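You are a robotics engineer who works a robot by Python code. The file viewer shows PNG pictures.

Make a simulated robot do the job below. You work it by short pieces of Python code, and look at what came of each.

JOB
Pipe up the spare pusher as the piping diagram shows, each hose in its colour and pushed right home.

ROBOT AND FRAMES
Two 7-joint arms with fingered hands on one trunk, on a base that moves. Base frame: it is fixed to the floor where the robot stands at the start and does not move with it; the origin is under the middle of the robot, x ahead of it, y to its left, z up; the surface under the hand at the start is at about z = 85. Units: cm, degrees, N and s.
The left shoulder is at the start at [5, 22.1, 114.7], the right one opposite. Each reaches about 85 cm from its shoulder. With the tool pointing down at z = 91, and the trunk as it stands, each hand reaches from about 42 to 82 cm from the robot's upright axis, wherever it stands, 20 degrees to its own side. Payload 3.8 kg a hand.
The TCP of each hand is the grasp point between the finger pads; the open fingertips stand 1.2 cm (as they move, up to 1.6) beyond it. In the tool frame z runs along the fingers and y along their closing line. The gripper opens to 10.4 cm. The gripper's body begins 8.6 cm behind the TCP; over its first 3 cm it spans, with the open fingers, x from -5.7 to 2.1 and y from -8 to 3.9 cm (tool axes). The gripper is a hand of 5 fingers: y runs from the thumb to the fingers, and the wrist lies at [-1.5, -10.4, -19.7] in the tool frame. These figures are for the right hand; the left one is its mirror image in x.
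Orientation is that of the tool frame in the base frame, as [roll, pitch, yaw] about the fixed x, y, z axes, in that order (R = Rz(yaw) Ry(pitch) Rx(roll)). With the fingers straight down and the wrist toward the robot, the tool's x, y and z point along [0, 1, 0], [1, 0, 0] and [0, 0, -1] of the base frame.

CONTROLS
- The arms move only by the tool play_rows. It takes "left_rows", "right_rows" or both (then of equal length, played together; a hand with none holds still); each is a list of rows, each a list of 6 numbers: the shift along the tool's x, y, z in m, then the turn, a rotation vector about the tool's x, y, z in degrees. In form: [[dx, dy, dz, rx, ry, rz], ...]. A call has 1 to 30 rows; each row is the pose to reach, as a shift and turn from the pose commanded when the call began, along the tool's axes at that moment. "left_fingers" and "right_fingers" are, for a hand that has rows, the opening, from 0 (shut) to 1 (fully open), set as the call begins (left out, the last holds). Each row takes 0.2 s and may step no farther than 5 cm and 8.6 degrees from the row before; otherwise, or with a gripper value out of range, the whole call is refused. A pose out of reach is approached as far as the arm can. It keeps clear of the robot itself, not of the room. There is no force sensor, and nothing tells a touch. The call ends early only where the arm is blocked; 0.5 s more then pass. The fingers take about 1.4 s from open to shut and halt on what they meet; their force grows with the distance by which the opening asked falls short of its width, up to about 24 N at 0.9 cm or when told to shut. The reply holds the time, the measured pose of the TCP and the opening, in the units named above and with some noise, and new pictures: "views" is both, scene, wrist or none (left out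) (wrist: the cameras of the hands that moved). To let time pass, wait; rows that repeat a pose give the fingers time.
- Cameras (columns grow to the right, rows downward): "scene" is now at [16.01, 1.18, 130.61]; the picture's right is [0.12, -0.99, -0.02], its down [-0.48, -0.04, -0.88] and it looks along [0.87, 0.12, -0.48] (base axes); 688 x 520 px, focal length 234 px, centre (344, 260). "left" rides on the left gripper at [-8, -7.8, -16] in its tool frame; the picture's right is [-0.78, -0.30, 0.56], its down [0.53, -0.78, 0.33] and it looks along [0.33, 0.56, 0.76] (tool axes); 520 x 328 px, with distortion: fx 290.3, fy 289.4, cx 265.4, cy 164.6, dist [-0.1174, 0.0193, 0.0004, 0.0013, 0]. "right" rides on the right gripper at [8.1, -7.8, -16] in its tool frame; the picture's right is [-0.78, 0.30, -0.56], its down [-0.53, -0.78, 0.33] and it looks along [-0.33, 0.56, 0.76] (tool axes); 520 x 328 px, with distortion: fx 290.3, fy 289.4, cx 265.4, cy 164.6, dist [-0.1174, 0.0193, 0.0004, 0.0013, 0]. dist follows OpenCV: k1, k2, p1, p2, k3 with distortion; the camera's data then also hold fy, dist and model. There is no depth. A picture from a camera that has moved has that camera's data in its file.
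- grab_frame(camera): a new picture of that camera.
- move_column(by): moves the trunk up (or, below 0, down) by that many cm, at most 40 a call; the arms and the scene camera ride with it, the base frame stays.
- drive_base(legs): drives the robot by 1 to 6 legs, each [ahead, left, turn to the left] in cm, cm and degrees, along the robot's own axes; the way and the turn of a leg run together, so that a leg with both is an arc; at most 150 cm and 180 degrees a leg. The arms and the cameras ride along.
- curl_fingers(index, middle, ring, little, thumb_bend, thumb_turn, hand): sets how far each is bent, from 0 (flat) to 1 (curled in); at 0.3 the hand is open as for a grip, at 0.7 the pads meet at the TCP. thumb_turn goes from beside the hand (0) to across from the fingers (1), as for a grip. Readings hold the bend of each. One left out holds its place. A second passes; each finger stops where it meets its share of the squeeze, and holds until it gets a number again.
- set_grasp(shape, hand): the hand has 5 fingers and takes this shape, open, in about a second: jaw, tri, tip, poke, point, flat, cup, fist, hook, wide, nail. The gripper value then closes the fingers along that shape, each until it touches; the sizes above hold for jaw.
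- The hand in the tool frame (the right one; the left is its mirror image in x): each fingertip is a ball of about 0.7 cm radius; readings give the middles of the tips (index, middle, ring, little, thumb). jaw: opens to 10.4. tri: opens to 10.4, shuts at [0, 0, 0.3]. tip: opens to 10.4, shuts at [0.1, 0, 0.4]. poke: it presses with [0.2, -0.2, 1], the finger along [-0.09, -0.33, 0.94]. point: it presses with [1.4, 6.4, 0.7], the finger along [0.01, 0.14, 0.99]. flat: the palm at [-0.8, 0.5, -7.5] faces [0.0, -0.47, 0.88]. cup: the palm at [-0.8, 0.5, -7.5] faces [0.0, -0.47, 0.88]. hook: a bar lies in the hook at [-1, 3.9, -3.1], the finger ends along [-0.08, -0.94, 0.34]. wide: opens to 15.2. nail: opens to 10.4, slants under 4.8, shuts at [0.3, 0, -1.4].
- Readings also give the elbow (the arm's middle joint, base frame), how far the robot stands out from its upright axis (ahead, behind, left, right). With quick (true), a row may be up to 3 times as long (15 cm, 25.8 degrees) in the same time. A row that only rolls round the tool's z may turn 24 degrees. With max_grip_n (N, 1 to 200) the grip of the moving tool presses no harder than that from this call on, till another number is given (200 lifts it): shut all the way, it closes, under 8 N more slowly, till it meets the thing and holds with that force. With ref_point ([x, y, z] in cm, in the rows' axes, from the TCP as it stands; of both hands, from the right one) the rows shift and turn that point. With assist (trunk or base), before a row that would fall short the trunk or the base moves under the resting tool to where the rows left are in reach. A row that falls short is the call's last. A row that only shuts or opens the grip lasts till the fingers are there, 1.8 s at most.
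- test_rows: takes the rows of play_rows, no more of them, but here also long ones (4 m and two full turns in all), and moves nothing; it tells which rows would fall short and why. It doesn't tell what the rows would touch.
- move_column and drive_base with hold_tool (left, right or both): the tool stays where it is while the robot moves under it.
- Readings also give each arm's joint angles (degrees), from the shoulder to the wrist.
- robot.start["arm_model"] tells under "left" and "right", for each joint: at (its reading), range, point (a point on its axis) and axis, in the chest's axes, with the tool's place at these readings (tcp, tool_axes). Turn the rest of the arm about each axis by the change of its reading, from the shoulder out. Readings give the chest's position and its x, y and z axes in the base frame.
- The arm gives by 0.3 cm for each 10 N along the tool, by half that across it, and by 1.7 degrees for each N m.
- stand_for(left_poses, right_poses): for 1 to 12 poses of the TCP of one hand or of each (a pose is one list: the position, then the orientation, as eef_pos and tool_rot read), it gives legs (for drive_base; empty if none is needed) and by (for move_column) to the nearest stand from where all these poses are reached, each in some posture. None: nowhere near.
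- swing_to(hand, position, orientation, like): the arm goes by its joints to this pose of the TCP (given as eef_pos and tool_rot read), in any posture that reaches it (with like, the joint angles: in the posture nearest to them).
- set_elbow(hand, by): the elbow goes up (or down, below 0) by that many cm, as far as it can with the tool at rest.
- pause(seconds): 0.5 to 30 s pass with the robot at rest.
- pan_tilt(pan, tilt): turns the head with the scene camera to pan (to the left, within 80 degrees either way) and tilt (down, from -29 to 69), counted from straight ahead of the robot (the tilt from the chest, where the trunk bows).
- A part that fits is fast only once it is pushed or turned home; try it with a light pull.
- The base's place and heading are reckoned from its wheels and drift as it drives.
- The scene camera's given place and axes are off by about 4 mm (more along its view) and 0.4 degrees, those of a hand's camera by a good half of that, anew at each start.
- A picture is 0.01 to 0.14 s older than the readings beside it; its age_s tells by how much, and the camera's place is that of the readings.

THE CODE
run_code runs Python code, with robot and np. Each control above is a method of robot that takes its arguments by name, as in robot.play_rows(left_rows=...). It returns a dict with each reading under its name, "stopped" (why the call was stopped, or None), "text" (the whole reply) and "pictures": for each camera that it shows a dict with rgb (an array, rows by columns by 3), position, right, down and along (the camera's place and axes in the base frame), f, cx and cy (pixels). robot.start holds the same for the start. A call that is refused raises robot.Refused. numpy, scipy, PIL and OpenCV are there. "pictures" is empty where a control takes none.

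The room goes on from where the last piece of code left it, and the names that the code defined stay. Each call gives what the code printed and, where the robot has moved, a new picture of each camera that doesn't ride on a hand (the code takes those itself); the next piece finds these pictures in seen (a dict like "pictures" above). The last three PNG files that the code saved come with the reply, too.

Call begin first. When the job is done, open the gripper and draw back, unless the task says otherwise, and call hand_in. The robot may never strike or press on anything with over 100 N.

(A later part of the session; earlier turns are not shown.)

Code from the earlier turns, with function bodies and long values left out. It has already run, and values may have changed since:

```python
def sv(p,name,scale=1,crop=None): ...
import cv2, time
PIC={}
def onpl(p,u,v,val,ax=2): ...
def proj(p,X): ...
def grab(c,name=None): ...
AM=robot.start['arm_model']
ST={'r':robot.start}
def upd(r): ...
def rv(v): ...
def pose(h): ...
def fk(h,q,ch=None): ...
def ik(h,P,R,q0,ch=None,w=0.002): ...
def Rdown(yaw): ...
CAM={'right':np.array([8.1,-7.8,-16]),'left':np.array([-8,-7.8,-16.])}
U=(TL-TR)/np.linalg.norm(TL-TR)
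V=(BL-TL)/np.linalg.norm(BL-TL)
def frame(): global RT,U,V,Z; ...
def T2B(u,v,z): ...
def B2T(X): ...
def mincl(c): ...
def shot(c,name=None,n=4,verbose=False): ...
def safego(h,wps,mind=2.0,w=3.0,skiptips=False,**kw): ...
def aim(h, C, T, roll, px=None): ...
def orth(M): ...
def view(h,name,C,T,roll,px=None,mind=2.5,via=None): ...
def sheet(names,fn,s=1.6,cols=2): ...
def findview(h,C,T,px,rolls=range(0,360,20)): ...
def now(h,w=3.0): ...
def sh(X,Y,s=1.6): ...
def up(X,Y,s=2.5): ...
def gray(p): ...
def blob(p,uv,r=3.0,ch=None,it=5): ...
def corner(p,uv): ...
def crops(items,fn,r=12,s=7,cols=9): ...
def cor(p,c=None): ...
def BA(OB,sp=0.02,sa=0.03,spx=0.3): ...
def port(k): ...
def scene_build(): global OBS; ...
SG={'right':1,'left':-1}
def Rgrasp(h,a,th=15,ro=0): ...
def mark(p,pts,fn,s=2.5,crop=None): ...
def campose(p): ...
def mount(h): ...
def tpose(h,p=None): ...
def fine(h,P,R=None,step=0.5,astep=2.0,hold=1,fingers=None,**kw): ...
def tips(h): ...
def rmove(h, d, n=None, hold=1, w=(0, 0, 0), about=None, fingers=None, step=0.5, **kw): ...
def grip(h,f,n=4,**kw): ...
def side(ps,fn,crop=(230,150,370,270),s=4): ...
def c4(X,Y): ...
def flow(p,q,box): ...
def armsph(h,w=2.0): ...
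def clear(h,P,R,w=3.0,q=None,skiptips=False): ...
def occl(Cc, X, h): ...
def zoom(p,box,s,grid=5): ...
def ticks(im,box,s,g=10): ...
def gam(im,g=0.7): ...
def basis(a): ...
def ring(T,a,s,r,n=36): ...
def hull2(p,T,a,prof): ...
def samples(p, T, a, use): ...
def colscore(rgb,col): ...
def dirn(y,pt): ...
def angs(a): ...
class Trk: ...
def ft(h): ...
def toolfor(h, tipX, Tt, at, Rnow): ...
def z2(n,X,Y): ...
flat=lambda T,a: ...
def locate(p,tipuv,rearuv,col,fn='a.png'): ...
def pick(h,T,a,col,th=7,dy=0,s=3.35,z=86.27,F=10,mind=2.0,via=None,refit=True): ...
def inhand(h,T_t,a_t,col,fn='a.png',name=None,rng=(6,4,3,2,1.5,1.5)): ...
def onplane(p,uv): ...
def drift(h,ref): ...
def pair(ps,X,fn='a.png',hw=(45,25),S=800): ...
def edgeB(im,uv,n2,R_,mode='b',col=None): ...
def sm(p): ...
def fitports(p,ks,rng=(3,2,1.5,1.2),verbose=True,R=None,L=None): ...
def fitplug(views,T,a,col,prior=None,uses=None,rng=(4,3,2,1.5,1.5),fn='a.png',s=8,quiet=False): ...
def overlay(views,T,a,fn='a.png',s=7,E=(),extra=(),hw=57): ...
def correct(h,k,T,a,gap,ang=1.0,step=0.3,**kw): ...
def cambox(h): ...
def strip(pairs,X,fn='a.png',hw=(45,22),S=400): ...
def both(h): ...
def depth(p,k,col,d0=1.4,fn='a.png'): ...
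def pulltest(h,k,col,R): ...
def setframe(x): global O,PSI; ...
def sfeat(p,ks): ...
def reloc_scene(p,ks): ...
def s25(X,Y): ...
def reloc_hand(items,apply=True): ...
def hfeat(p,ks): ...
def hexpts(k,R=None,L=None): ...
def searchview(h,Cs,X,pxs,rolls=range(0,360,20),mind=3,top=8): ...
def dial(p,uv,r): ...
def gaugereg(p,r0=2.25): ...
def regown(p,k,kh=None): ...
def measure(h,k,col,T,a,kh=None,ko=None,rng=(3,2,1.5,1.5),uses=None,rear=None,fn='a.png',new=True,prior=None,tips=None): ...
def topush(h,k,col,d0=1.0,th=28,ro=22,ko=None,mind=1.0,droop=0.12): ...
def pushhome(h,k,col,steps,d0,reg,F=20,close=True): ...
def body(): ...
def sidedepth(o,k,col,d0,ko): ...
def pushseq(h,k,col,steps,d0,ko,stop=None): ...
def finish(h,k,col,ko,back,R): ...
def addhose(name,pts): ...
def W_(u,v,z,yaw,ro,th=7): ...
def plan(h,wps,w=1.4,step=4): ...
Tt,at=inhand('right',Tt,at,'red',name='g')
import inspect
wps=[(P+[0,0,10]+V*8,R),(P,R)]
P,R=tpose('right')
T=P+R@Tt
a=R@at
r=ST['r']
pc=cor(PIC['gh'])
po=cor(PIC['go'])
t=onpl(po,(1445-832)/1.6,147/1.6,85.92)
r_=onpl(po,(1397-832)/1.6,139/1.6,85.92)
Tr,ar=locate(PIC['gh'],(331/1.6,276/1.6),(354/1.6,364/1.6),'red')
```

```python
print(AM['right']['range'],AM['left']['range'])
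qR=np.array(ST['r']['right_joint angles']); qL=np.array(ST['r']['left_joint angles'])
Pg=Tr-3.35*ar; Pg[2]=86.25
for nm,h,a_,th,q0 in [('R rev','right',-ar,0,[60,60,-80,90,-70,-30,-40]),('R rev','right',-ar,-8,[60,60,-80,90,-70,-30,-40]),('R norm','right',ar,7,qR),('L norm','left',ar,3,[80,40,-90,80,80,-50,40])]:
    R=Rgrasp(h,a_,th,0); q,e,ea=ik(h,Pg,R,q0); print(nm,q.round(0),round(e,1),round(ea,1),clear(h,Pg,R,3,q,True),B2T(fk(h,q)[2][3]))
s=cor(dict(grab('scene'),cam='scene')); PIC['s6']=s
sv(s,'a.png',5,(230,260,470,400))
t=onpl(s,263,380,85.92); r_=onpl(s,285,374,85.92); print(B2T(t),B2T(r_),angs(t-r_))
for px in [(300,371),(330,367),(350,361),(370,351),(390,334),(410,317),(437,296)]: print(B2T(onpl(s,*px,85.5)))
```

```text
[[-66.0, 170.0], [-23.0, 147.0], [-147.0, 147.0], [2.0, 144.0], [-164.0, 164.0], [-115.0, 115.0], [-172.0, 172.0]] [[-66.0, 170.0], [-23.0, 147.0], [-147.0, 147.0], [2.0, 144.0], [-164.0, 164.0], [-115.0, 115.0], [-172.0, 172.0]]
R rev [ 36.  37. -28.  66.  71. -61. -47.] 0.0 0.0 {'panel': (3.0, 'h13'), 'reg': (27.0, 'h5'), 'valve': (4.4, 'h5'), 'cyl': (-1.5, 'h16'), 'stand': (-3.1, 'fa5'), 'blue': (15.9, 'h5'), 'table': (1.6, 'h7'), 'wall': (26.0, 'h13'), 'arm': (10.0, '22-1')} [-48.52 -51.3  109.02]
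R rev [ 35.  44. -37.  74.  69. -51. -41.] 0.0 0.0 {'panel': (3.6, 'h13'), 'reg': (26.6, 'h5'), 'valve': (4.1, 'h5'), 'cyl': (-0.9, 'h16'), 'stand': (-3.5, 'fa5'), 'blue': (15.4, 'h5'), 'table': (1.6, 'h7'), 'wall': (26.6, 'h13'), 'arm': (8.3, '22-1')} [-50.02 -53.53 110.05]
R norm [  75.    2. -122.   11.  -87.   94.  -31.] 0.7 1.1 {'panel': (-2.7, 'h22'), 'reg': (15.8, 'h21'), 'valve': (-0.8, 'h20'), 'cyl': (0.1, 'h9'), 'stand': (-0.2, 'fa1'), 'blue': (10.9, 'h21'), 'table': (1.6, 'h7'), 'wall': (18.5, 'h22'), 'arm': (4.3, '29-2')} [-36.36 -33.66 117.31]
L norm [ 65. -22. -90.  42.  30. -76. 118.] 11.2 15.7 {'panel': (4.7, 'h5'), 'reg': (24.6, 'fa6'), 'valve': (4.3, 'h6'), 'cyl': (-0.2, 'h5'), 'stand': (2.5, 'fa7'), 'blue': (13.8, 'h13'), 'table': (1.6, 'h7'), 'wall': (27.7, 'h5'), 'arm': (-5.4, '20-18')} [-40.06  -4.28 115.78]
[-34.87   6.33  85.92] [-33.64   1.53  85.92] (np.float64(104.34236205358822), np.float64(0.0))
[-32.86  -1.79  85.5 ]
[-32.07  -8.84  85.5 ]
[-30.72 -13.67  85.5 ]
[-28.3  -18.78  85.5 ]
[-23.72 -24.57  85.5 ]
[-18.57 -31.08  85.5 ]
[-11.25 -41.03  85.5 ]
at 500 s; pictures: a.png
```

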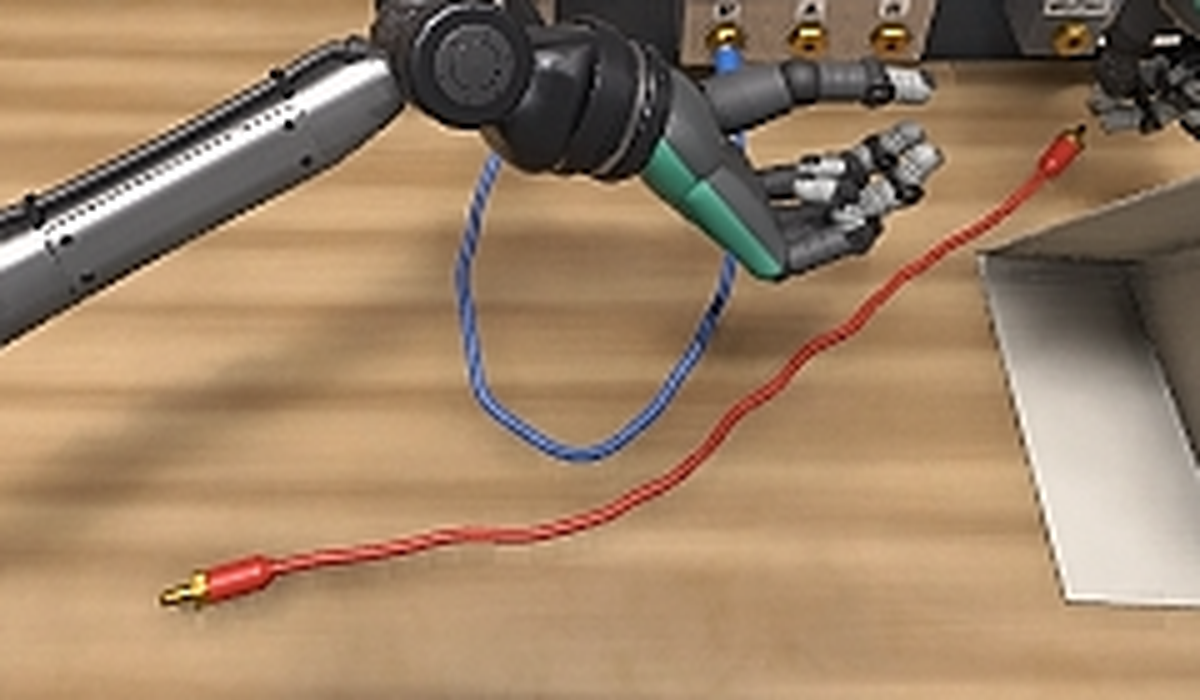

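```python
g=grip('right',0.135,4); print(g['right_fingertips'])
P,R=pose('right'); r=safego('right',[(P+[0,0,6]-1.0*U,R)],1.0)
aL=dirn(104,0); Rg=Rgrasp('left',-aL,2,0); Pg=T2B(-34,3.1,95)
P,R=pose('left')
wps=[(P+[0,0,10]+V*8,R),(Pg+[0,0,10],Rg),(Pg,Rg)]
plan('left',wps,step=6)
q,e,ea=ik('left',Pg-[0,0,8.8],Rg,[30,60,-60,120,70,-60,30]); print(q,e,ea)
```

```text
grip 1.2 [0.64, 0.65, 0.95, 0.96, 0.66, 1.0] [[0.86, 1.43, 0.43], [-0.94, 1.39, 0.38], [0.02, -1.54, 0.32]]
[[0.86, 1.43, 0.43], [-0.94, 1.39, 0.38], [-2.5, -0.67, -5.45], [-3.63, -0.76, -6.21], [0.02, -1.54, 0.32]]
path: worst clearance ('panel', 4.4, 'h22', 0) ik err 0.0 q end [ 108.01   47.84 -123.14   89.31  -97.48   76.5   -45.96]
right pos [76.2, -41.67, 99.17] rot [-161.5, -6.7, 4.0] w 1.2 q [107.1, 47.2, -123.0, 88.3, -97.5, 76.1, -46.2] elb [46.67, -56.44, 131.9] t 502.4
[-20. -25. 105.] [ 46.  29. -60. 100.  85. -47. 152.] [-43.  21. 110.] 0.0 {}
[-20. -23. 108.] [ 48.  34. -57. 105.  88. -50. 154.] [-43.  24. 111.] 0.0 {}
[-20. -20. 112.] [ 49.  38. -53. 108.  92. -53. 155.] [-44.  26. 113.] 0.0 {}
[-22. -17. 111.] [ 53.  42. -54. 110.  92. -61. 147.] [-44.  27. 114.] 0.0 {}
[-23. -15. 110.] [ 56.  45. -56. 113.  91. -69. 140.] [-44.  28. 116.] 0.0 {}
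[-25. -12. 109.] [ 60.  48. -57. 116.  88. -75. 134.] [-44.  29. 118.] 0.0 {}
[-26. -10. 109.] [ 63.  50. -59. 120.  83. -81. 128.] [-44.  30. 119.] 0.0 {}
[-28.  -7. 108.] [ 65.  53. -62. 126.  78. -86. 122.] [-44.  31. 120.] 0.0 {}
[-29.  -5. 107.] [ 67.  56. -64. 132.  72. -90. 116.] [-45.  32. 121.] 0.0 {}
[-31.  -2. 106.] [ 68.  59. -67. 139.  64. -94. 110.] [-46.  33. 122.] 0.0 {}
[-32.   1. 106.] [ 70.  60. -72. 143.  56. -97. 103.] [-46.  33. 122.] 1.1 {}
[-34.   3. 105.] [  73.   58.  -78.  143.   48. -101.   95.] [-45.  33. 123.] 3.7 {}
[-34.   3. 100.] [ 68.  60. -87. 143.  34. -95.  98.] [-47.  33. 121.] 3.1 {}
[-34.   3.  95.] [ 62.  62. -95. 143.  21. -89. 102.] [-49.  34. 120.] 1.5 {}
[ 13.28  56.54 -60.75 134.65  -1.92 -81.91  88.15] 0.0008531605103638288 0.002816050308544164
at 502 s; pictures: scene
```

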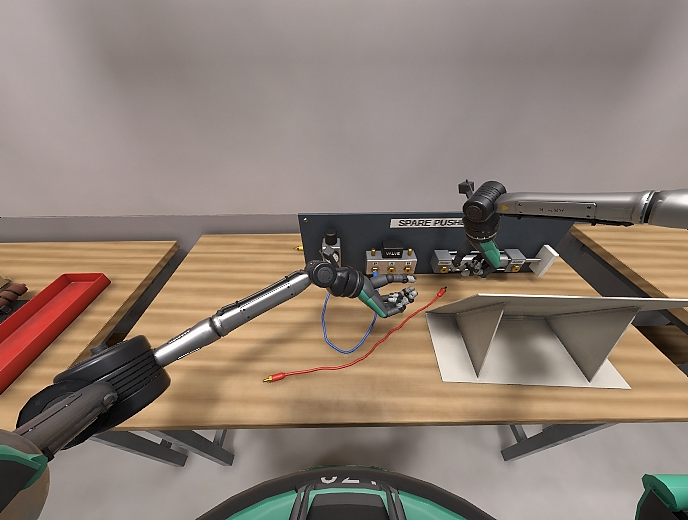

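```python
P,R=pose('left')
LPARK=(T2B(-18,28,115),Rdown(10))
r=safego('left',[(P+[0,0,10]+V*8,R),LPARK],3)
def Rsk(h,a,th=3,sk=8,ro=0):
    # grip frame with the plug skewed by sk towards the fingers' side, the thumb lowered by roll ro
    R=Rgrasp(h,a,th,ro); return R@rv([0,0,-SG[h]*sk])
R=Rsk('right',aL); print(R.T@aL)
f=np.array([[0.86,1.5,0.43],[-0.94,1.3,0.38],[0.02,-1.45,0.32]])
for th,ro in [(7,0),(3,0),(2,2),(2,-2),(0,0),(3,-2)]:
    R=Rsk('right',aL,th,8,ro); print(th,ro,(f@R.T)[:,2], 'cam along',CAM['right']@(R.T@aL))
P,R0=pose('right')
Rg=Rsk('right',aL,2,8,0); Pg=T2B(-34,3.1,95)
wps=[W_(-16,-30,103,0,18),W_(-22,-14,103,50,10),(Pg+[0,0,4],Rg),(Pg,Rg),(Pg-[0,0,8.7],Rg),(T2B(-35,19,87.5),Rg)]
plan('right',wps,step=6)
```

```text
path: worst clearance ('reg', 6.6, 'h22', 0) ik err 0.01 q end [ 63.56  89.   -49.93 111.1   76.61 -68.3   28.92]
left pos [63.4, 28.5, 115.05] rot [-179.9, 0.1, 100.0] w 2.02 q [61.1, 87.5, -47.2, 110.0, 76.0, -68.9, 28.7] elb [21.2, 34.71, 127.69] t 509.0
[0.99 0.14 0.05]
7 0 [-0.3  -0.47 -0.34] cam along 4.934014606366514
3 0 [-0.37 -0.42 -0.33] cam along 6.088740841663115
2 2 [-0.44 -0.46 -0.28] cam along 6.3730042290560585
2 -2 [-0.34 -0.36 -0.38] cam along 6.3730042290560585
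0 0 [-0.43 -0.38 -0.32] cam along 6.935621169318209
3 -2 [-0.33 -0.37 -0.38] cam along 6.088740841663115
[-14. -39. 100.] [ 108.   45. -122.   93.  -97.   79.  -40.] [-42. -53. 133.] 0.0 {}
[-15. -34. 102.] [ 109.   41. -120.   96.  -95.   82.  -34.] [-41. -52. 134.] 0.0 {}
[-16. -30. 103.] [ 110.   36. -118.   98.  -93.   84.  -28.] [-40. -50. 134.] 0.0 {}
[-18. -26. 103.] [ 111.   33. -118.  103.  -96.   83.  -32.] [-39. -49. 135.] 0.0 {}
[-19. -22. 103.] [ 111.   29. -117.  106.  -99.   82.  -37.] [-39. -47. 136.] 0.0 {}
[-21. -18. 103.] [ 111.   25. -117.  108. -102.   80.  -42.] [-38. -45. 136.] 0.0 {}
[-22. -14. 103.] [ 112.   20. -116.  109. -104.   78.  -47.] [-37. -42. 136.] 0.0 {}
[-24. -11. 102.] [ 111.   16. -116.  113. -109.   75.  -50.] [-37. -40. 136.] 0.0 {}
[-27.  -7. 101.] [ 111.   11. -116.  115. -114.   73.  -54.] [-36. -38. 136.] 0.0 {}
[-29.  -4. 101.] [ 111.    6. -116.  115. -118.   70.  -58.] [-36. -35. 136.] 0.0 {}
[-32.  -0. 100.] [ 110.    1. -116.  115. -122.   66.  -63.] [-36. -33. 136.] 0.0 {}
[-34.   3.  99.] [ 110.   -4. -116.  114. -126.   63.  -69.] [-36. -30. 136.] 0.0 {}
[-34.   3.  95.] [ 105.   -6. -121.  111. -131.   62.  -66.] [-36. -29. 133.] 0.0 {}
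[-34.   3.  91.] [ 100.   -9. -125.  107. -137.   60.  -63.] [-35. -28. 130.] 0.0 {'table': (4.3, 'h1')}
[-34.   3.  86.] [  94.  -11. -130.  102. -142.   59.  -61.] [-36. -27. 127.] 0.0 {'table': (-0.1, 'h1')}
[-34.   8.  87.] [  91.  -19. -127.   92. -137.   59.  -65.] [-37. -23. 126.] 0.0 {'table': (0.3, 'h1')}
[-35.  14.  87.] [  80.  -22. -119.   80. -139.   65.  -77.] [-39. -21. 121.] 0.0 {'table': (0.7, 'h1')}
[-35.  19.  88.] [  53.  -22.  -97.   70. -163.   73. -101.] [-44. -21. 111.] 0.9 {'table': (1.1, 'h1')}
at 509 s; pictures: scene
```

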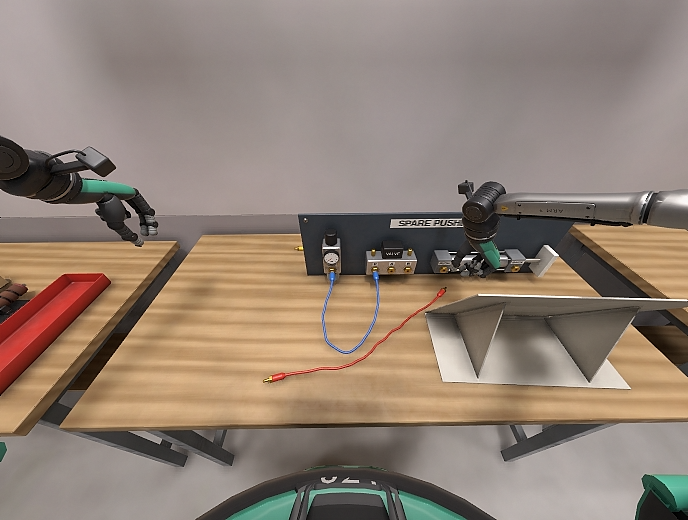

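```python
addhose('blue',[B2T(onpl(s,*px,z)) for px,z in [((331,285),91),((324,305),88),((323,325),86),((329,343),85.5),((345,352),85.5),((362,342),85.5),((375,320),86.5),((377,295),90),((376,280),92)]]+[np.array([-6,-22,92.5])]) if False else None
ah=dirn(-50,0); Rg=Rgrasp('right',ah,2,-2); Pg=T2B(-20.5,-28.7,86.3)
wps=[W_(-17,-33,101,-10,15),(Pg+[0,0,8],Rg)]
plan('right',wps+[(Pg,Rg),(T2B(-32,-19,87),Rg)],step=5)
r=safego('right',wps,2.0,fingers=0.22)
if r is not None:
    upd(robot.pause(seconds=0.5)); p=shot('right','g',1); im=np.array(p['rgb']); c=proj(cor(p),Pg-[0,0,0.8]); print(c)
    cv2.circle(im,(int(c[0]),int(c[1])),3,(0,255,0),1); sv(dict(rgb=im),'a.png',2.5)
```

```text
[-14. -40. 100.] [ 108.   45. -123.   93.  -97.   80.  -37.] [-42. -54. 133.] 0.0 {}
[-15. -36. 100.] [ 109.   42. -122.   96.  -96.   83.  -28.] [-41. -52. 133.] 0.0 {'stand': (4.3, 'h13')}
[-17. -33. 101.] [ 109.   38. -121.   99.  -93.   87.  -20.] [-40. -51. 134.] 0.0 {'stand': (3.0, 'h13')}
[-18. -32.  99.] [ 105.   30. -120.   91.  -87.   93.   -9.] [-38. -47. 132.] 0.0 {'stand': (2.1, 'h13')}
[-19. -30.  97.] [  99.   22. -120.   81.  -80.   98.    1.] [-36. -44. 130.] 0.0 {'stand': (2.4, 'h6')}
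[-21. -29.  94.] [  94.   16. -119.   69.  -73.  103.    9.] [-35. -40. 127.] 0.0 {'stand': (3.1, 'h5')}
[-21. -29.  90.] [  89.   13. -121.   64.  -75.  100.    7.] [-35. -39. 125.] 0.0 {'stand': (3.3, 'h5'), 'blue': (4.1, 'h7'), 'table': (4.0, 'h1')}
[-21. -29.  86.] [  84.   10. -122.   58.  -76.   97.    5.] [-35. -38. 122.] 0.0 {'valve': (2.3, 'h22'), 'stand': (3.3, 'fa2'), 'blue': (2.1, 'h8'), 'table': (-0.0, 'h1')}
[-23. -26.  86.] [  85.   11. -121.   66.  -75.   96.   12.] [-35. -38. 123.] 0.0 {'valve': (4.7, 'h22'), 'stand': (3.7, 'fa3'), 'blue': (1.3, 'h8'), 'table': (0.1, 'h1')}
[-26. -24.  87.] [  86.   11. -121.   72.  -74.   95.   19.] [-35. -38. 123.] 0.0 {'stand': (4.3, 'fa3'), 'blue': (1.5, 'h7'), 'table': (0.3, 'h1')}
[-29. -21.  87.] [  86.   10. -120.   78.  -74.   94.   25.] [-35. -37. 123.] 0.0 {'stand': (4.9, 'fa1'), 'blue': (1.9, 'h7'), 'table': (0.5, 'h1')}
[-32. -19.  87.] [  85.    8. -120.   82.  -73.   93.   30.] [-35. -36. 123.] 0.0 {'blue': (2.9, 'h7'), 'table': (0.7, 'h1')}
path: worst clearance ('stand', 2.0, 'h6', 6) ik err 0.01 q end [  93.65   15.52 -119.46   68.61  -73.01  102.82    8.51]
right pos [66.53, -28.1, 93.96] rot [177.9, -2.0, -43.3] w 2.07 q [93.8, 14.9, -120.3, 68.1, -72.5, 102.4, 8.1] elb [53.05, -40.79, 127.32] t 512.5
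[212.19 243.13]
at 513 s; pictures: scene, a.png
```

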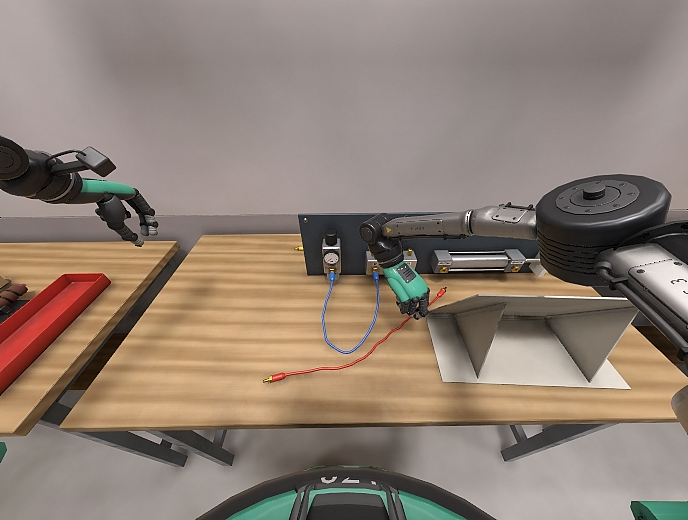

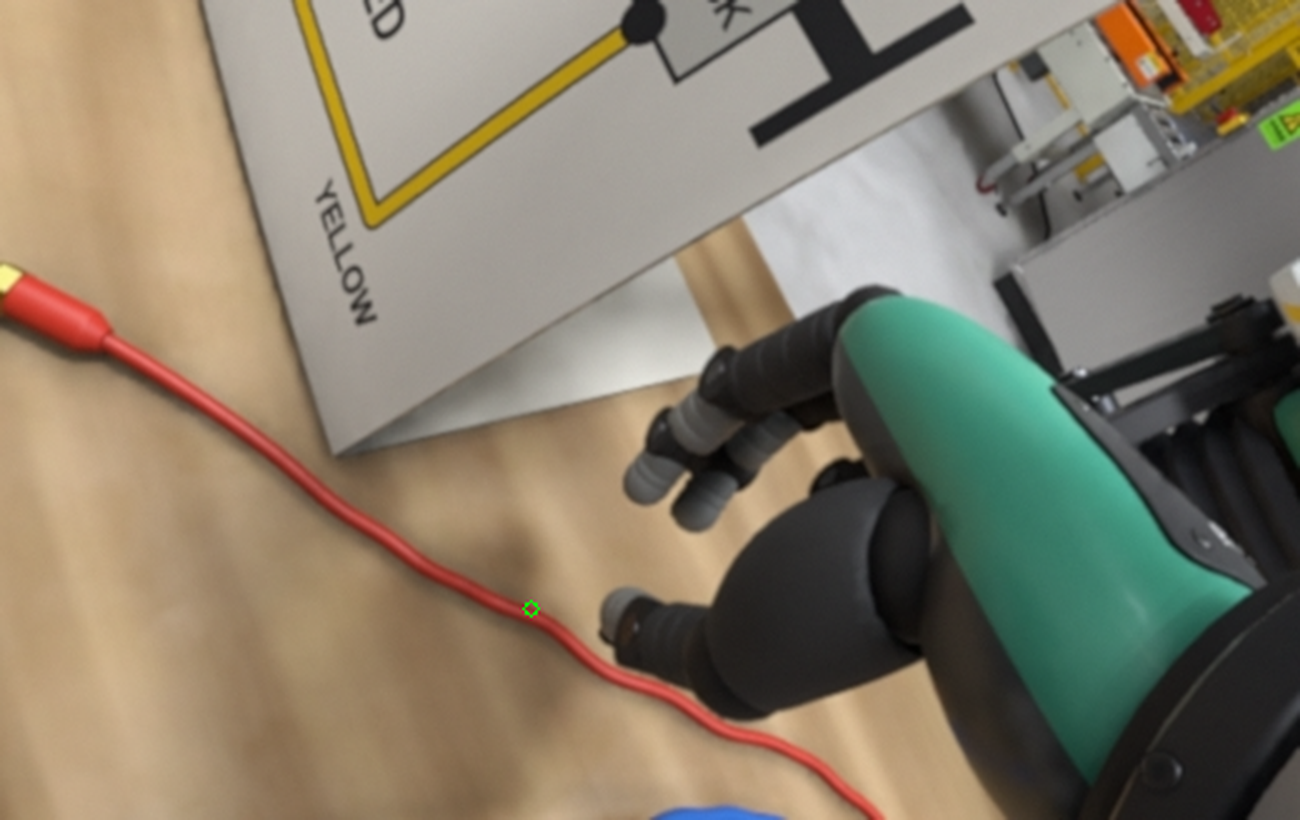

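```python
def tipz(h,P=None,R=None):
    if P is None: P,R=tpose(h)
    f=np.array(ST['r'][h+'_fingertips'])[[0,1,4]]; return (P+f@R.T)[:,2].round(2)
pc=cor(PIC['g']); X=onpl(pc,528/2.5,614/2.5,85.5); print(B2T(X))
Pg=X.copy(); Pg[2]=86.25
r=safego('right',[(Pg+[0,0,2.0],Rg)],1.5,skiptips=True,step=2)
tk=Trk('right')
for dz in(1.0,0.4,0.15,0): tk.to(Pg+[0,0,dz],Rg); print(tipz('right'),ST['r']['right_fingertips'])
a0=shot('right',n=1)
grip('right',0,7,max_grip_n=8); print(tipz('right')); a1=shot('right',n=1)
tk.by([0,0,0.8],step=0.25); print(tipz('right'),ST['r']['right_fingertips']); a2=shot('right',n=1)
side([a0,a1,a2],'c.png',(190,160,300,270),3.7)
```

```text
[-20.31 -28.54  85.5 ]
path: worst clearance ('blue', 2.5, 'h8', 1) ik err 0.01 q end [  86.82   11.07 -122.15   60.04  -74.77   98.07    5.71]
right pos [66.72, -27.86, 88.39] rot [177.6, -1.9, -44.1] w 2.07 q [86.4, 10.6, -121.7, 58.9, -74.7, 98.8, 5.5] elb [53.06, -38.89, 123.68] t 514.0
to [-20.31 -28.54  87.25] meas-target [0.11 0.07 0.07] [0.06 0.12 0.14] [-0.16 -0.22  0.2 ] w 2.07
[87.02 87.01 86.92] [[0.8, 1.84, 0.39], [-0.86, 1.96, 0.34], [-2.5, -0.67, -5.45], [-3.63, -0.76, -6.21], [-0.04, -1.81, 0.33]]
to [-20.31 -28.54  86.65] meas-target [ 0.01 -0.07 -0.05] [-0.01 -0.17 -0.07] [-0.19 -0.06  0.19] w 2.07
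[86.31 86.3  86.2 ] [[0.8, 1.84, 0.39], [-0.86, 1.96, 0.34], [-2.5, -0.67, -5.45], [-3.63, -0.76, -6.21], [-0.04, -1.81, 0.33]]
to [-20.31 -28.54  86.4 ] meas-target [-0.09  0.02 -0.04] [-0.06  0.1   0.03] [ 0.28 -0.07  0.16] w 2.07
[86.05 86.05 85.97] [[0.8, 1.84, 0.39], [-0.86, 1.96, 0.34], [-2.5, -0.67, -5.45], [-3.63, -0.76, -6.21], [-0.04, -1.81, 0.33]]
to [-20.31 -28.54  86.25] meas-target [0.07 0.1  0.02] [0.08 0.05 0.06] [ 0.33 -0.22  0.  ] w 2.08
[85.96 85.96 85.85] [[0.8, 1.84, 0.39], [-0.86, 1.96, 0.34], [-2.5, -0.67, -5.45], [-3.63, -0.76, -6.21], [-0.05, -1.97, 0.36]]
grip 0.0 [0.7, 0.7, 1.0, 1.0, 0.7, 1.0] [[0.77, 0.2, 0.37], [-0.85, 0.53, 0.52], [0.02, -0.73, 0.35]]
[86.06 85.87 86.03]
to [-20.3  -28.53  87.06] meas-target [ 0.01 -0.08 -0.08] [ 0.09 -0.2  -0.03] [ 0.27 -0.13  0.11] w 0.0
[86.67 86.58 86.69] [[0.83, -0.1, 0.33], [-0.94, 0.25, 0.37], [-2.5, -0.64, -6.02], [-3.67, -0.67, -6.61], [-0.11, -0.39, 0.27]]
at 521 s; pictures: scene, c.png
```

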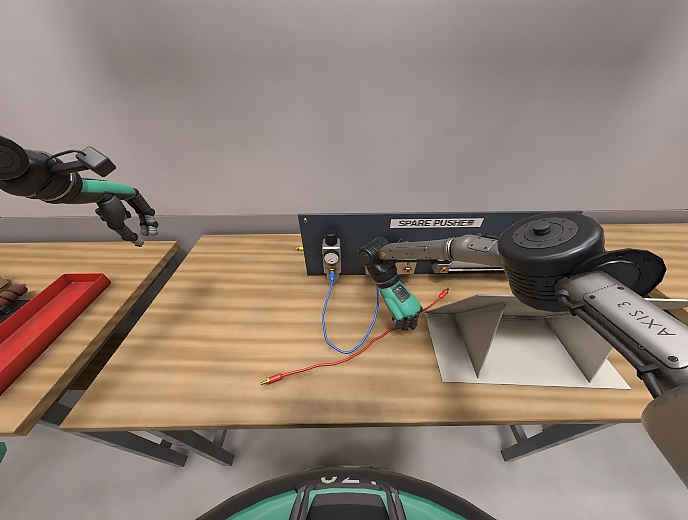

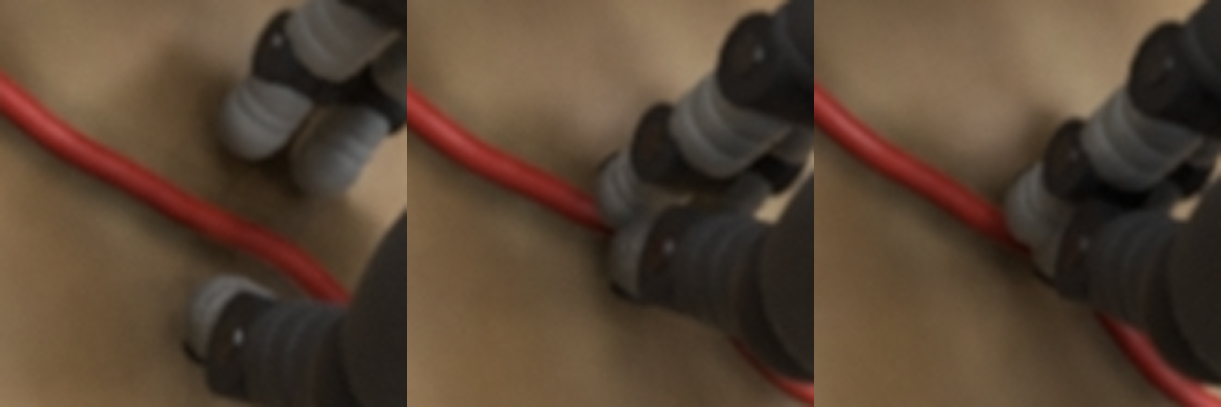

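```python
grip('right',0.05,4,max_grip_n=6)
p=shot('right',n=1); pc=cor(p)
tk.to(Pg+[0,0,0.25],Rg,step=0.2); print(tipz('right'),ST['r']['right_fingertips']); a0=shot('right',n=1)
tk.by(RT@np.array([-2.0,3.0,0]),step=0.6); print(tipz('right'),ST['r']['right_fingertips']); a1=shot('right',n=1)
side([a0,a1],'c.png',(0,30,400,328),2)
```

```text
grip 0.56 [0.67, 0.68, 0.95, 0.96, 0.68, 1.0] [[0.96, 0.98, 0.36], [-0.94, 0.97, 0.34], [-0.01, -1.03, 0.36]]
to [-20.31 -28.54  86.5 ] meas-target [ 0.03 -0.09  0.06] [ 0.03 -0.02  0.04] [-0.22 -0.04 -0.4 ] w 0.56
[86.27 86.22 86.16] [[0.96, 0.98, 0.36], [-0.94, 0.97, 0.34], [-2.52, -0.72, -5.53], [-3.71, -0.95, -6.24], [-0.01, -1.03, 0.36]]
to [-22.31 -25.57  86.5 ] meas-target [-0.01  0.13  0.07] [ 0.17 -0.02  0.08] [-0.16  0.03 -0.21] w 0.44
[86.27 86.22 86.17] [[0.96, 0.98, 0.36], [-0.94, 0.97, 0.34], [-2.52, -0.72, -5.53], [-3.71, -0.95, -6.24], [-0.01, -1.03, 0.36]]
at 527 s; pictures: scene, c.png
```

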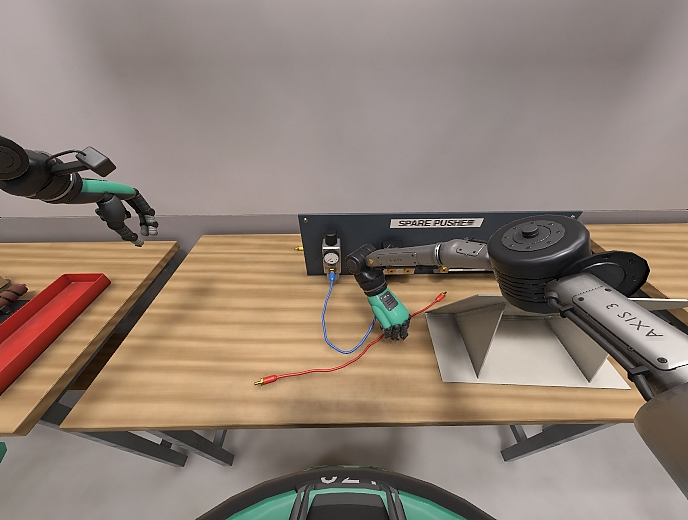

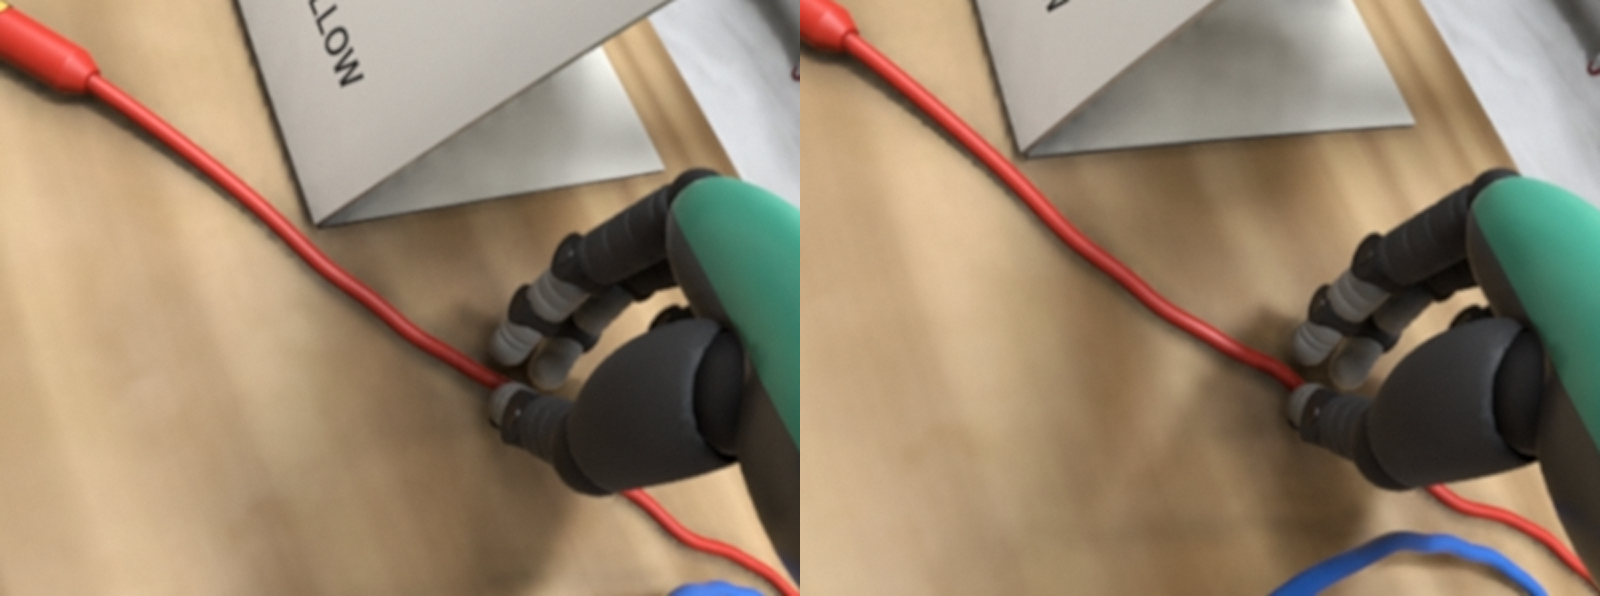

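```python
tk.by([0,0,-0.27],step=0.15)
grip('right',0.0,6,max_grip_n=3); print(tipz('right')); a0=shot('right',n=1)
tk.by(RT@np.array([-3.0,3.0,0]),step=0.6); print(tipz('right'),ST['r']['right_fingertips']); a1=shot('right',n=1)
side([a0,a1],'c.png',(0,30,400,328),2)
```

```text
to [-22.3  -25.54  86.25] meas-target [-0.06  0.05  0.21] [ 0.03 -0.01  0.11] [-0.11  0.   -0.32] w 0.59
grip 0.0 [0.7, 0.71, 0.98, 0.99, 0.7, 1.0] [[0.9, 0.19, 0.36], [-0.8, 0.17, 0.44], [-0.09, -0.83, 0.37]]
[86.05 85.89 85.96]
to [-25.28 -22.55  86.29] meas-target [ 0.09 -0.15  0.17] [ 0.18 -0.12  0.13] [-0.39 -0.21 -0.29] w 0.0
[86.   86.02 86.17] [[0.94, 0.27, 0.5], [-0.81, 0.29, 0.41], [-2.48, -0.62, -5.97], [-3.63, -0.72, -6.51], [-0.05, -0.66, 0.26]]
at 532 s; pictures: scene, c.png
```

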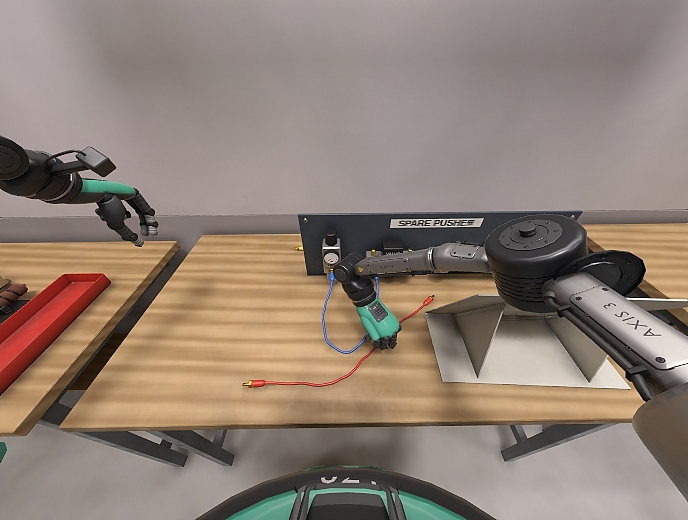

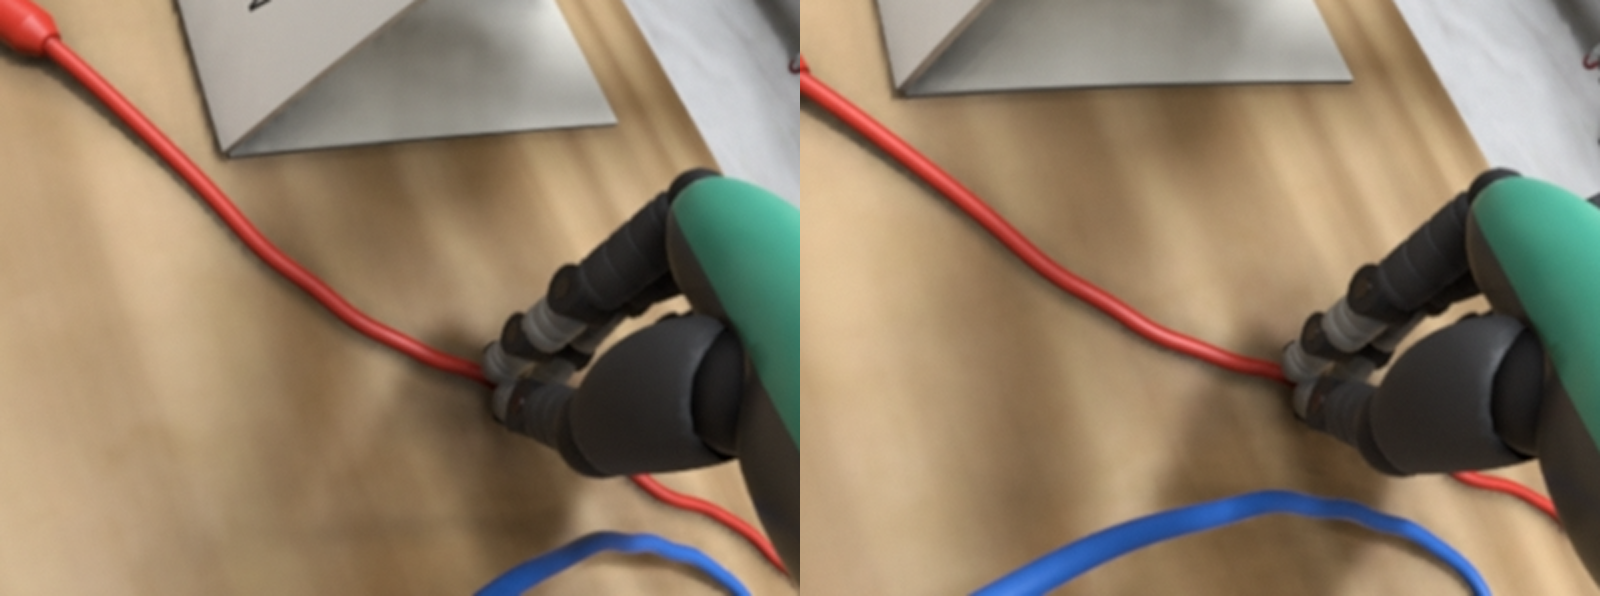

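```python
tk.by(RT@np.array([-4.0,4.2,0]),step=0.6); print(tipz('right'),ST['r']['right_fingertips']); a1=shot('right',n=1)
s=cor(dict(grab('scene'),cam='scene')); sv(s,'a.png',5,(200,260,470,420)); sv(a1,'b.png',2); now('right',1)
```

```text
to [-29.25 -18.4   86.32] meas-target [ 0.06 -0.18  0.11] [ 0.16 -0.14  0.09] [-0.26 -0.19 -0.2 ] w 0.0
[86.1  86.   86.15] [[0.94, 0.28, 0.39], [-0.81, 0.29, 0.41], [-2.48, -0.62, -5.97], [-3.63, -0.72, -6.51], [-0.05, -0.66, 0.26]]
  now [-29.1  -18.54  86.41] {'panel': (14.0, 'h22'), 'reg': (10.8, 'h22'), 'valve': (10.3, 'h22'), 'cyl': (23.2, 'h22'), 'stand': (4.5, 'fa0'), 'blue': (0.8, 'h2'), 'table': (0.1, 'h1'), 'wall': (37.0, 'h22'), 'arm': (30.0, '21-22')}
at 534 s; pictures: scene, a.png, b.png
```

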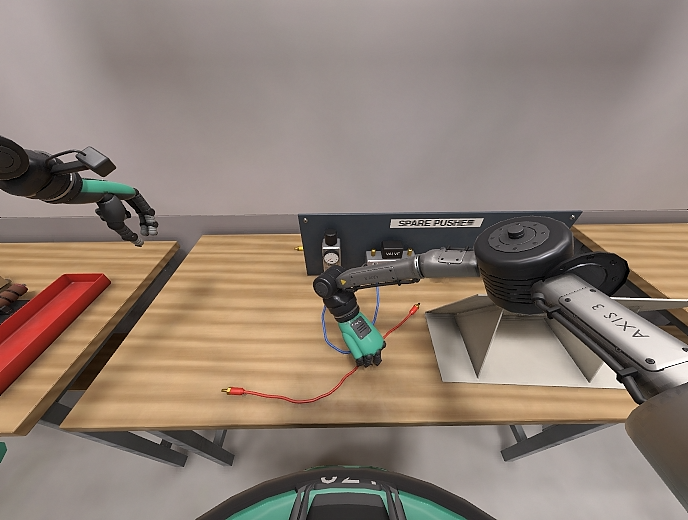

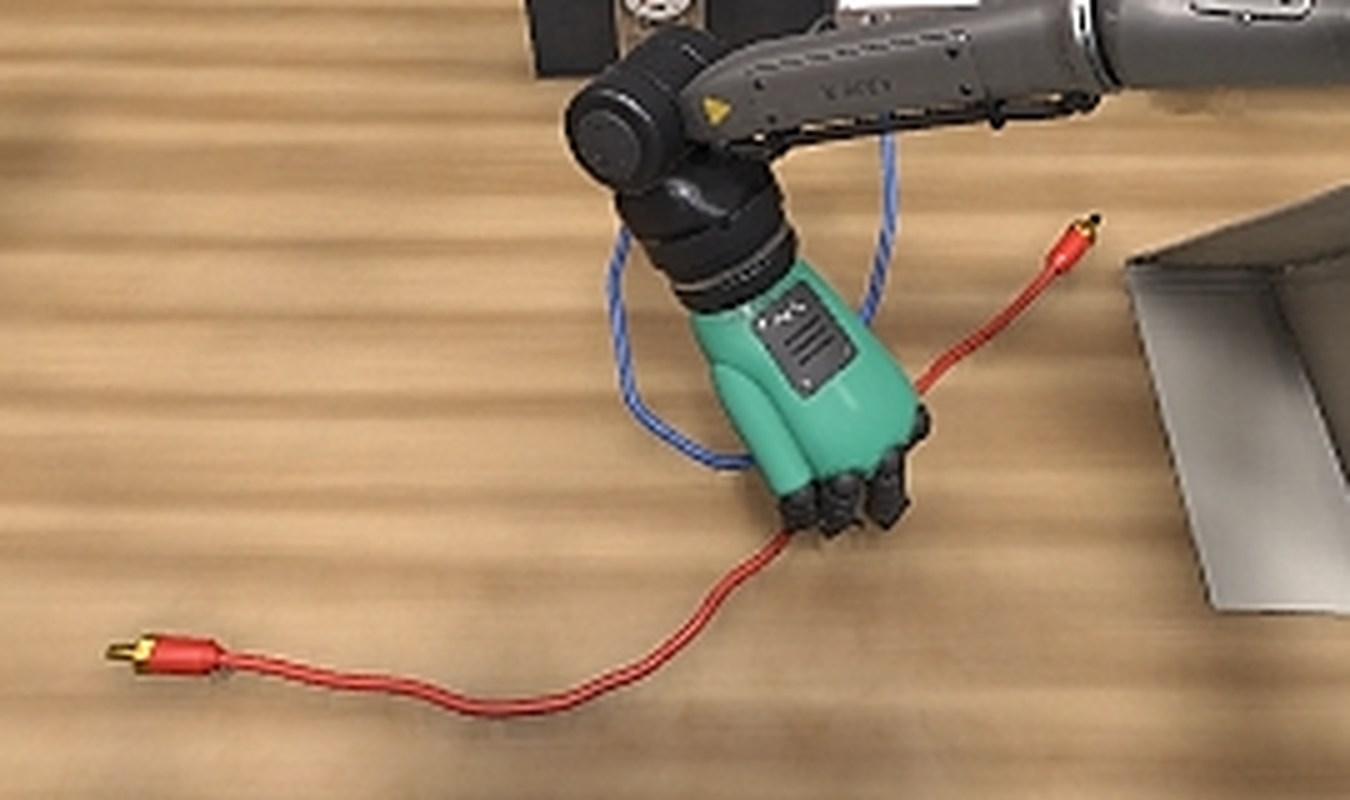

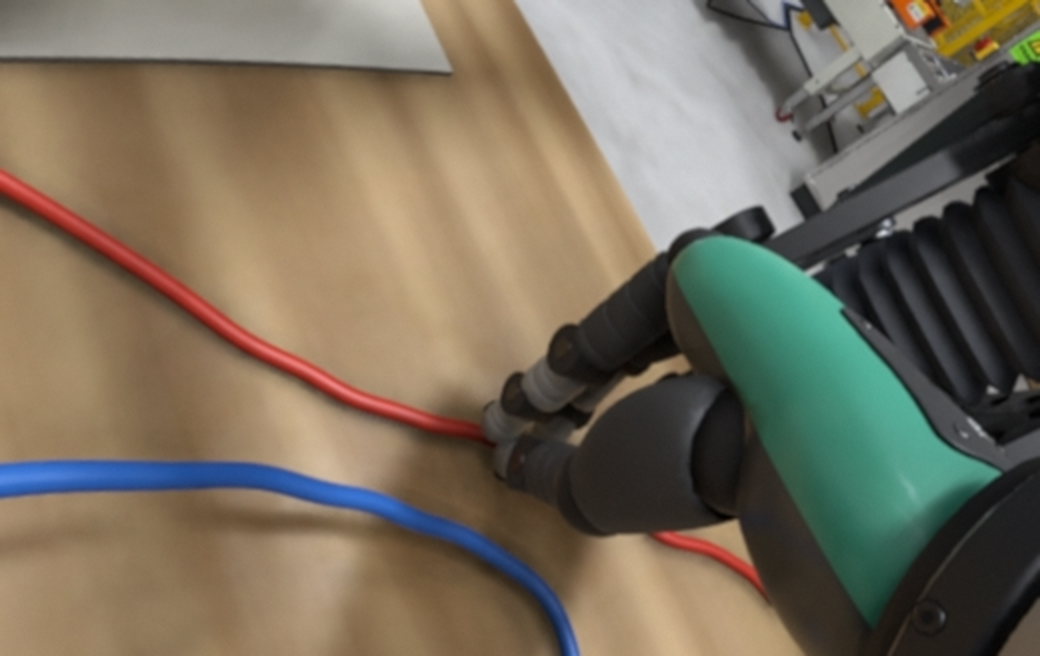

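```python
tk.by(RT@np.array([-1.6,3.2,0]),step=0.6)
grip('right',0.2,5); tk.by([0,0,3],step=1)
s=cor(dict(grab('scene'),cam='scene')); sv(s,'a.png',6,(340,270,470,370))
t=onpl(s,419.5,303.5,85.92); r_=onpl(s,411,313,85.92); print(B2T(t),B2T(r_),angs(t-r_))
P,R=pose('right'); r=safego('right',[(P+[0,0,5],R),(T2B(-20,-27,95),R)],1.5,fingers=0.28); upd(robot.pause(seconds=0.5)); p=shot('right','g',1); sv(p,'b.png',2)
```

```text
to [-30.82 -15.22  86.37] meas-target [ 0.13 -0.22  0.02] [ 0.09 -0.14  0.03] [-0.29 -0.13  0.06] w 0.0
grip 2.12 [0.62, 0.62, 0.95, 0.96, 0.62, 1.0] [[0.86, 1.73, 0.34], [-0.93, 1.86, 0.41], [0.0, -1.79, 0.35]]
to [-30.79 -15.26  89.39] meas-target [-0.13  0.1  -0.2 ] [-0.09  0.02 -0.13] [0.13 0.1  0.04] w 2.12
[-13.63 -35.1   85.92] [-16.94 -31.78  85.92] (np.float64(-45.04375410752544), np.float64(0.0))
path: worst clearance ('blue', 4.5, 'h2', 6) ik err 0.01 q end [  92.56   13.08 -116.94   65.5   -73.43  105.      9.16]
right pos [66.93, -26.15, 94.91] rot [177.9, -2.0, -44.0] w 2.79 q [91.9, 12.6, -116.1, 64.4, -74.2, 105.6, 8.8] elb [53.05, -39.8, 126.66] t 540.7
at 541 s; pictures: scene, a.png, b.png
```

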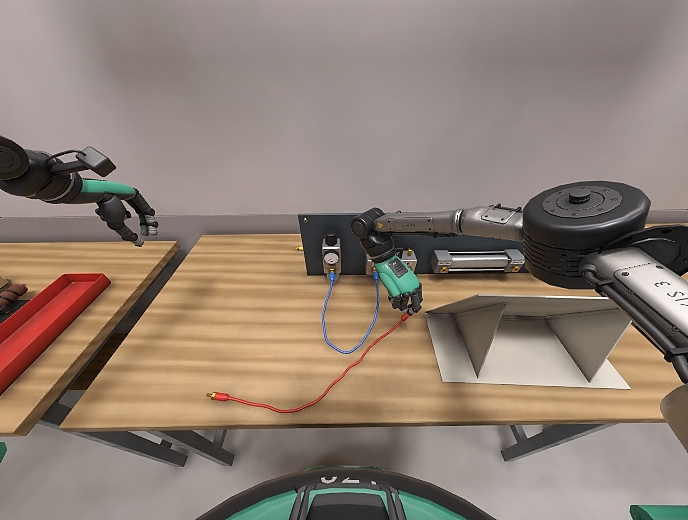

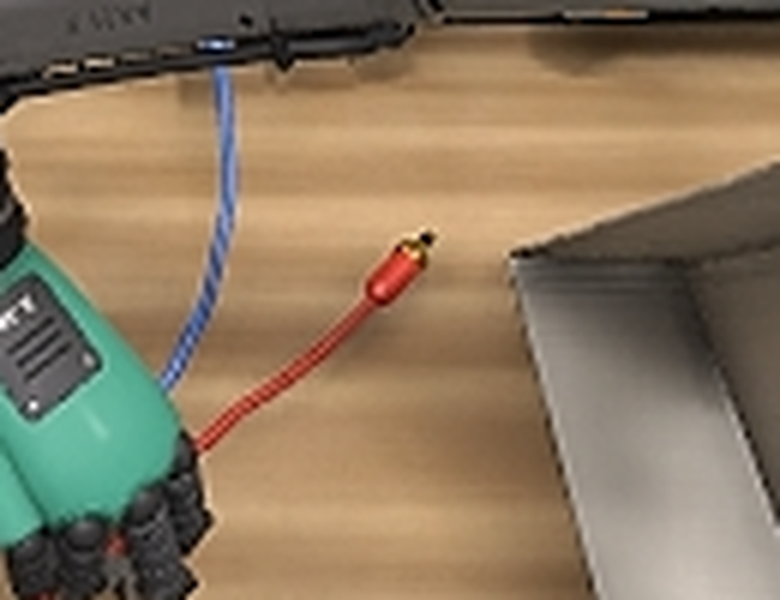

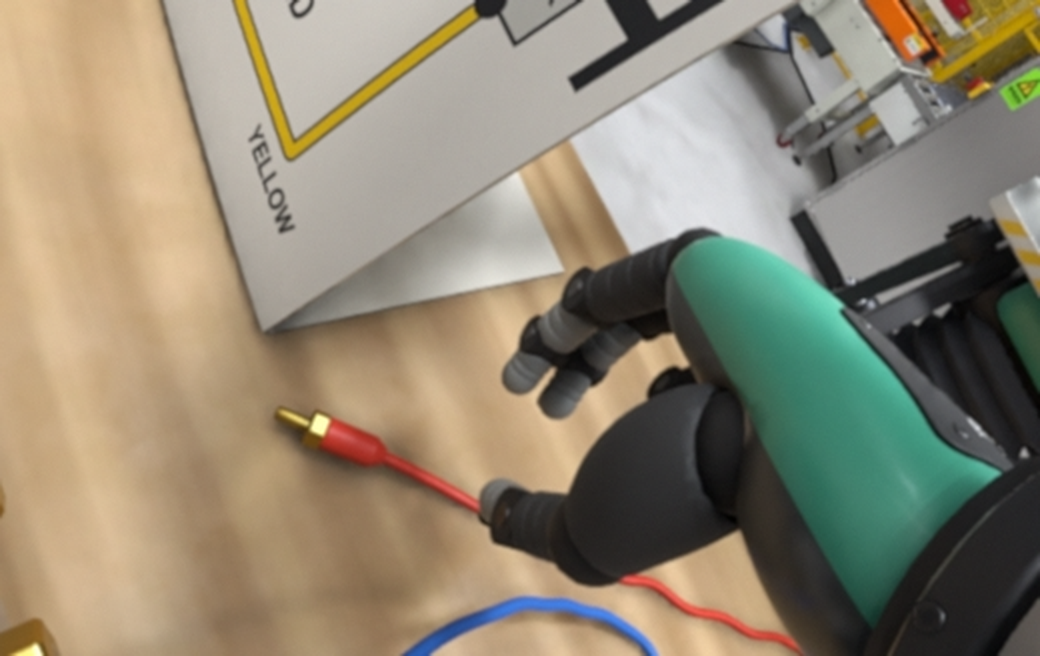

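```python
T,a=locate(PIC['g'],(277/2,413/2),(386/2,457/2),'red')
qR=ST['r']['right_joint angles']
for th,sk,ro in[(2,8,-2),(3,8,-2),(3,12,-2)]:
    Rg=Rsk('right',a,th,sk,ro); Pg=T-3.2*a; Pg[2]=86.2; q,e,ea=ik('right',Pg,Rg,qR); print(B2T(Pg),q.round(0),clear('right',Pg,Rg,2.8,q,False), B2T(Pg+Rg@CAM['right']))
```

```text
plug tip [-15.01 -32.46  85.9 ] yaw,pitch [-42.17   0.02] n [54] sd [0.03 0.03 0.06 0.66 0.57]
[-17.38 -30.32  86.2 ] [  84.    9. -123.   55.  -85.   96.  -10.] {'panel': (2.5, 'h22'), 'reg': (5.9, 'h21'), 'valve': (0.5, 'h22'), 'cyl': (12.2, 'h22'), 'stand': (0.8, 'h5'), 'blue': (2.6, 'h8'), 'table': (-0.1, 'h2'), 'wall': (25.5, 'h22'), 'arm': (39.6, '21-22')} [ -6.34 -27.61 102.12]
[-17.38 -30.32  86.2 ] [  84.    9. -124.   56.  -85.   96.   -9.] {'panel': (2.7, 'h22'), 'reg': (5.9, 'h21'), 'valve': (0.7, 'h22'), 'cyl': (12.4, 'h22'), 'stand': (0.9, 'h5'), 'blue': (2.6, 'h8'), 'table': (-0.1, 'h2'), 'wall': (25.7, 'h22'), 'arm': (39.4, '21-22')} [ -6.55 -27.42 102.22]
[-17.38 -30.32  86.2 ] [  85.    9. -124.   58.  -87.   95.  -11.] {'panel': (2.9, 'h22'), 'reg': (6.1, 'h21'), 'valve': (0.7, 'h22'), 'cyl': (13.2, 'h22'), 'stand': (0.8, 'h5'), 'blue': (2.4, 'h8'), 'table': (-0.1, 'h2'), 'wall': (25.9, 'h22'), 'arm': (39.0, '21-22')} [ -6.71 -26.65 102.17]
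at 541 s; pictures: a.png
```

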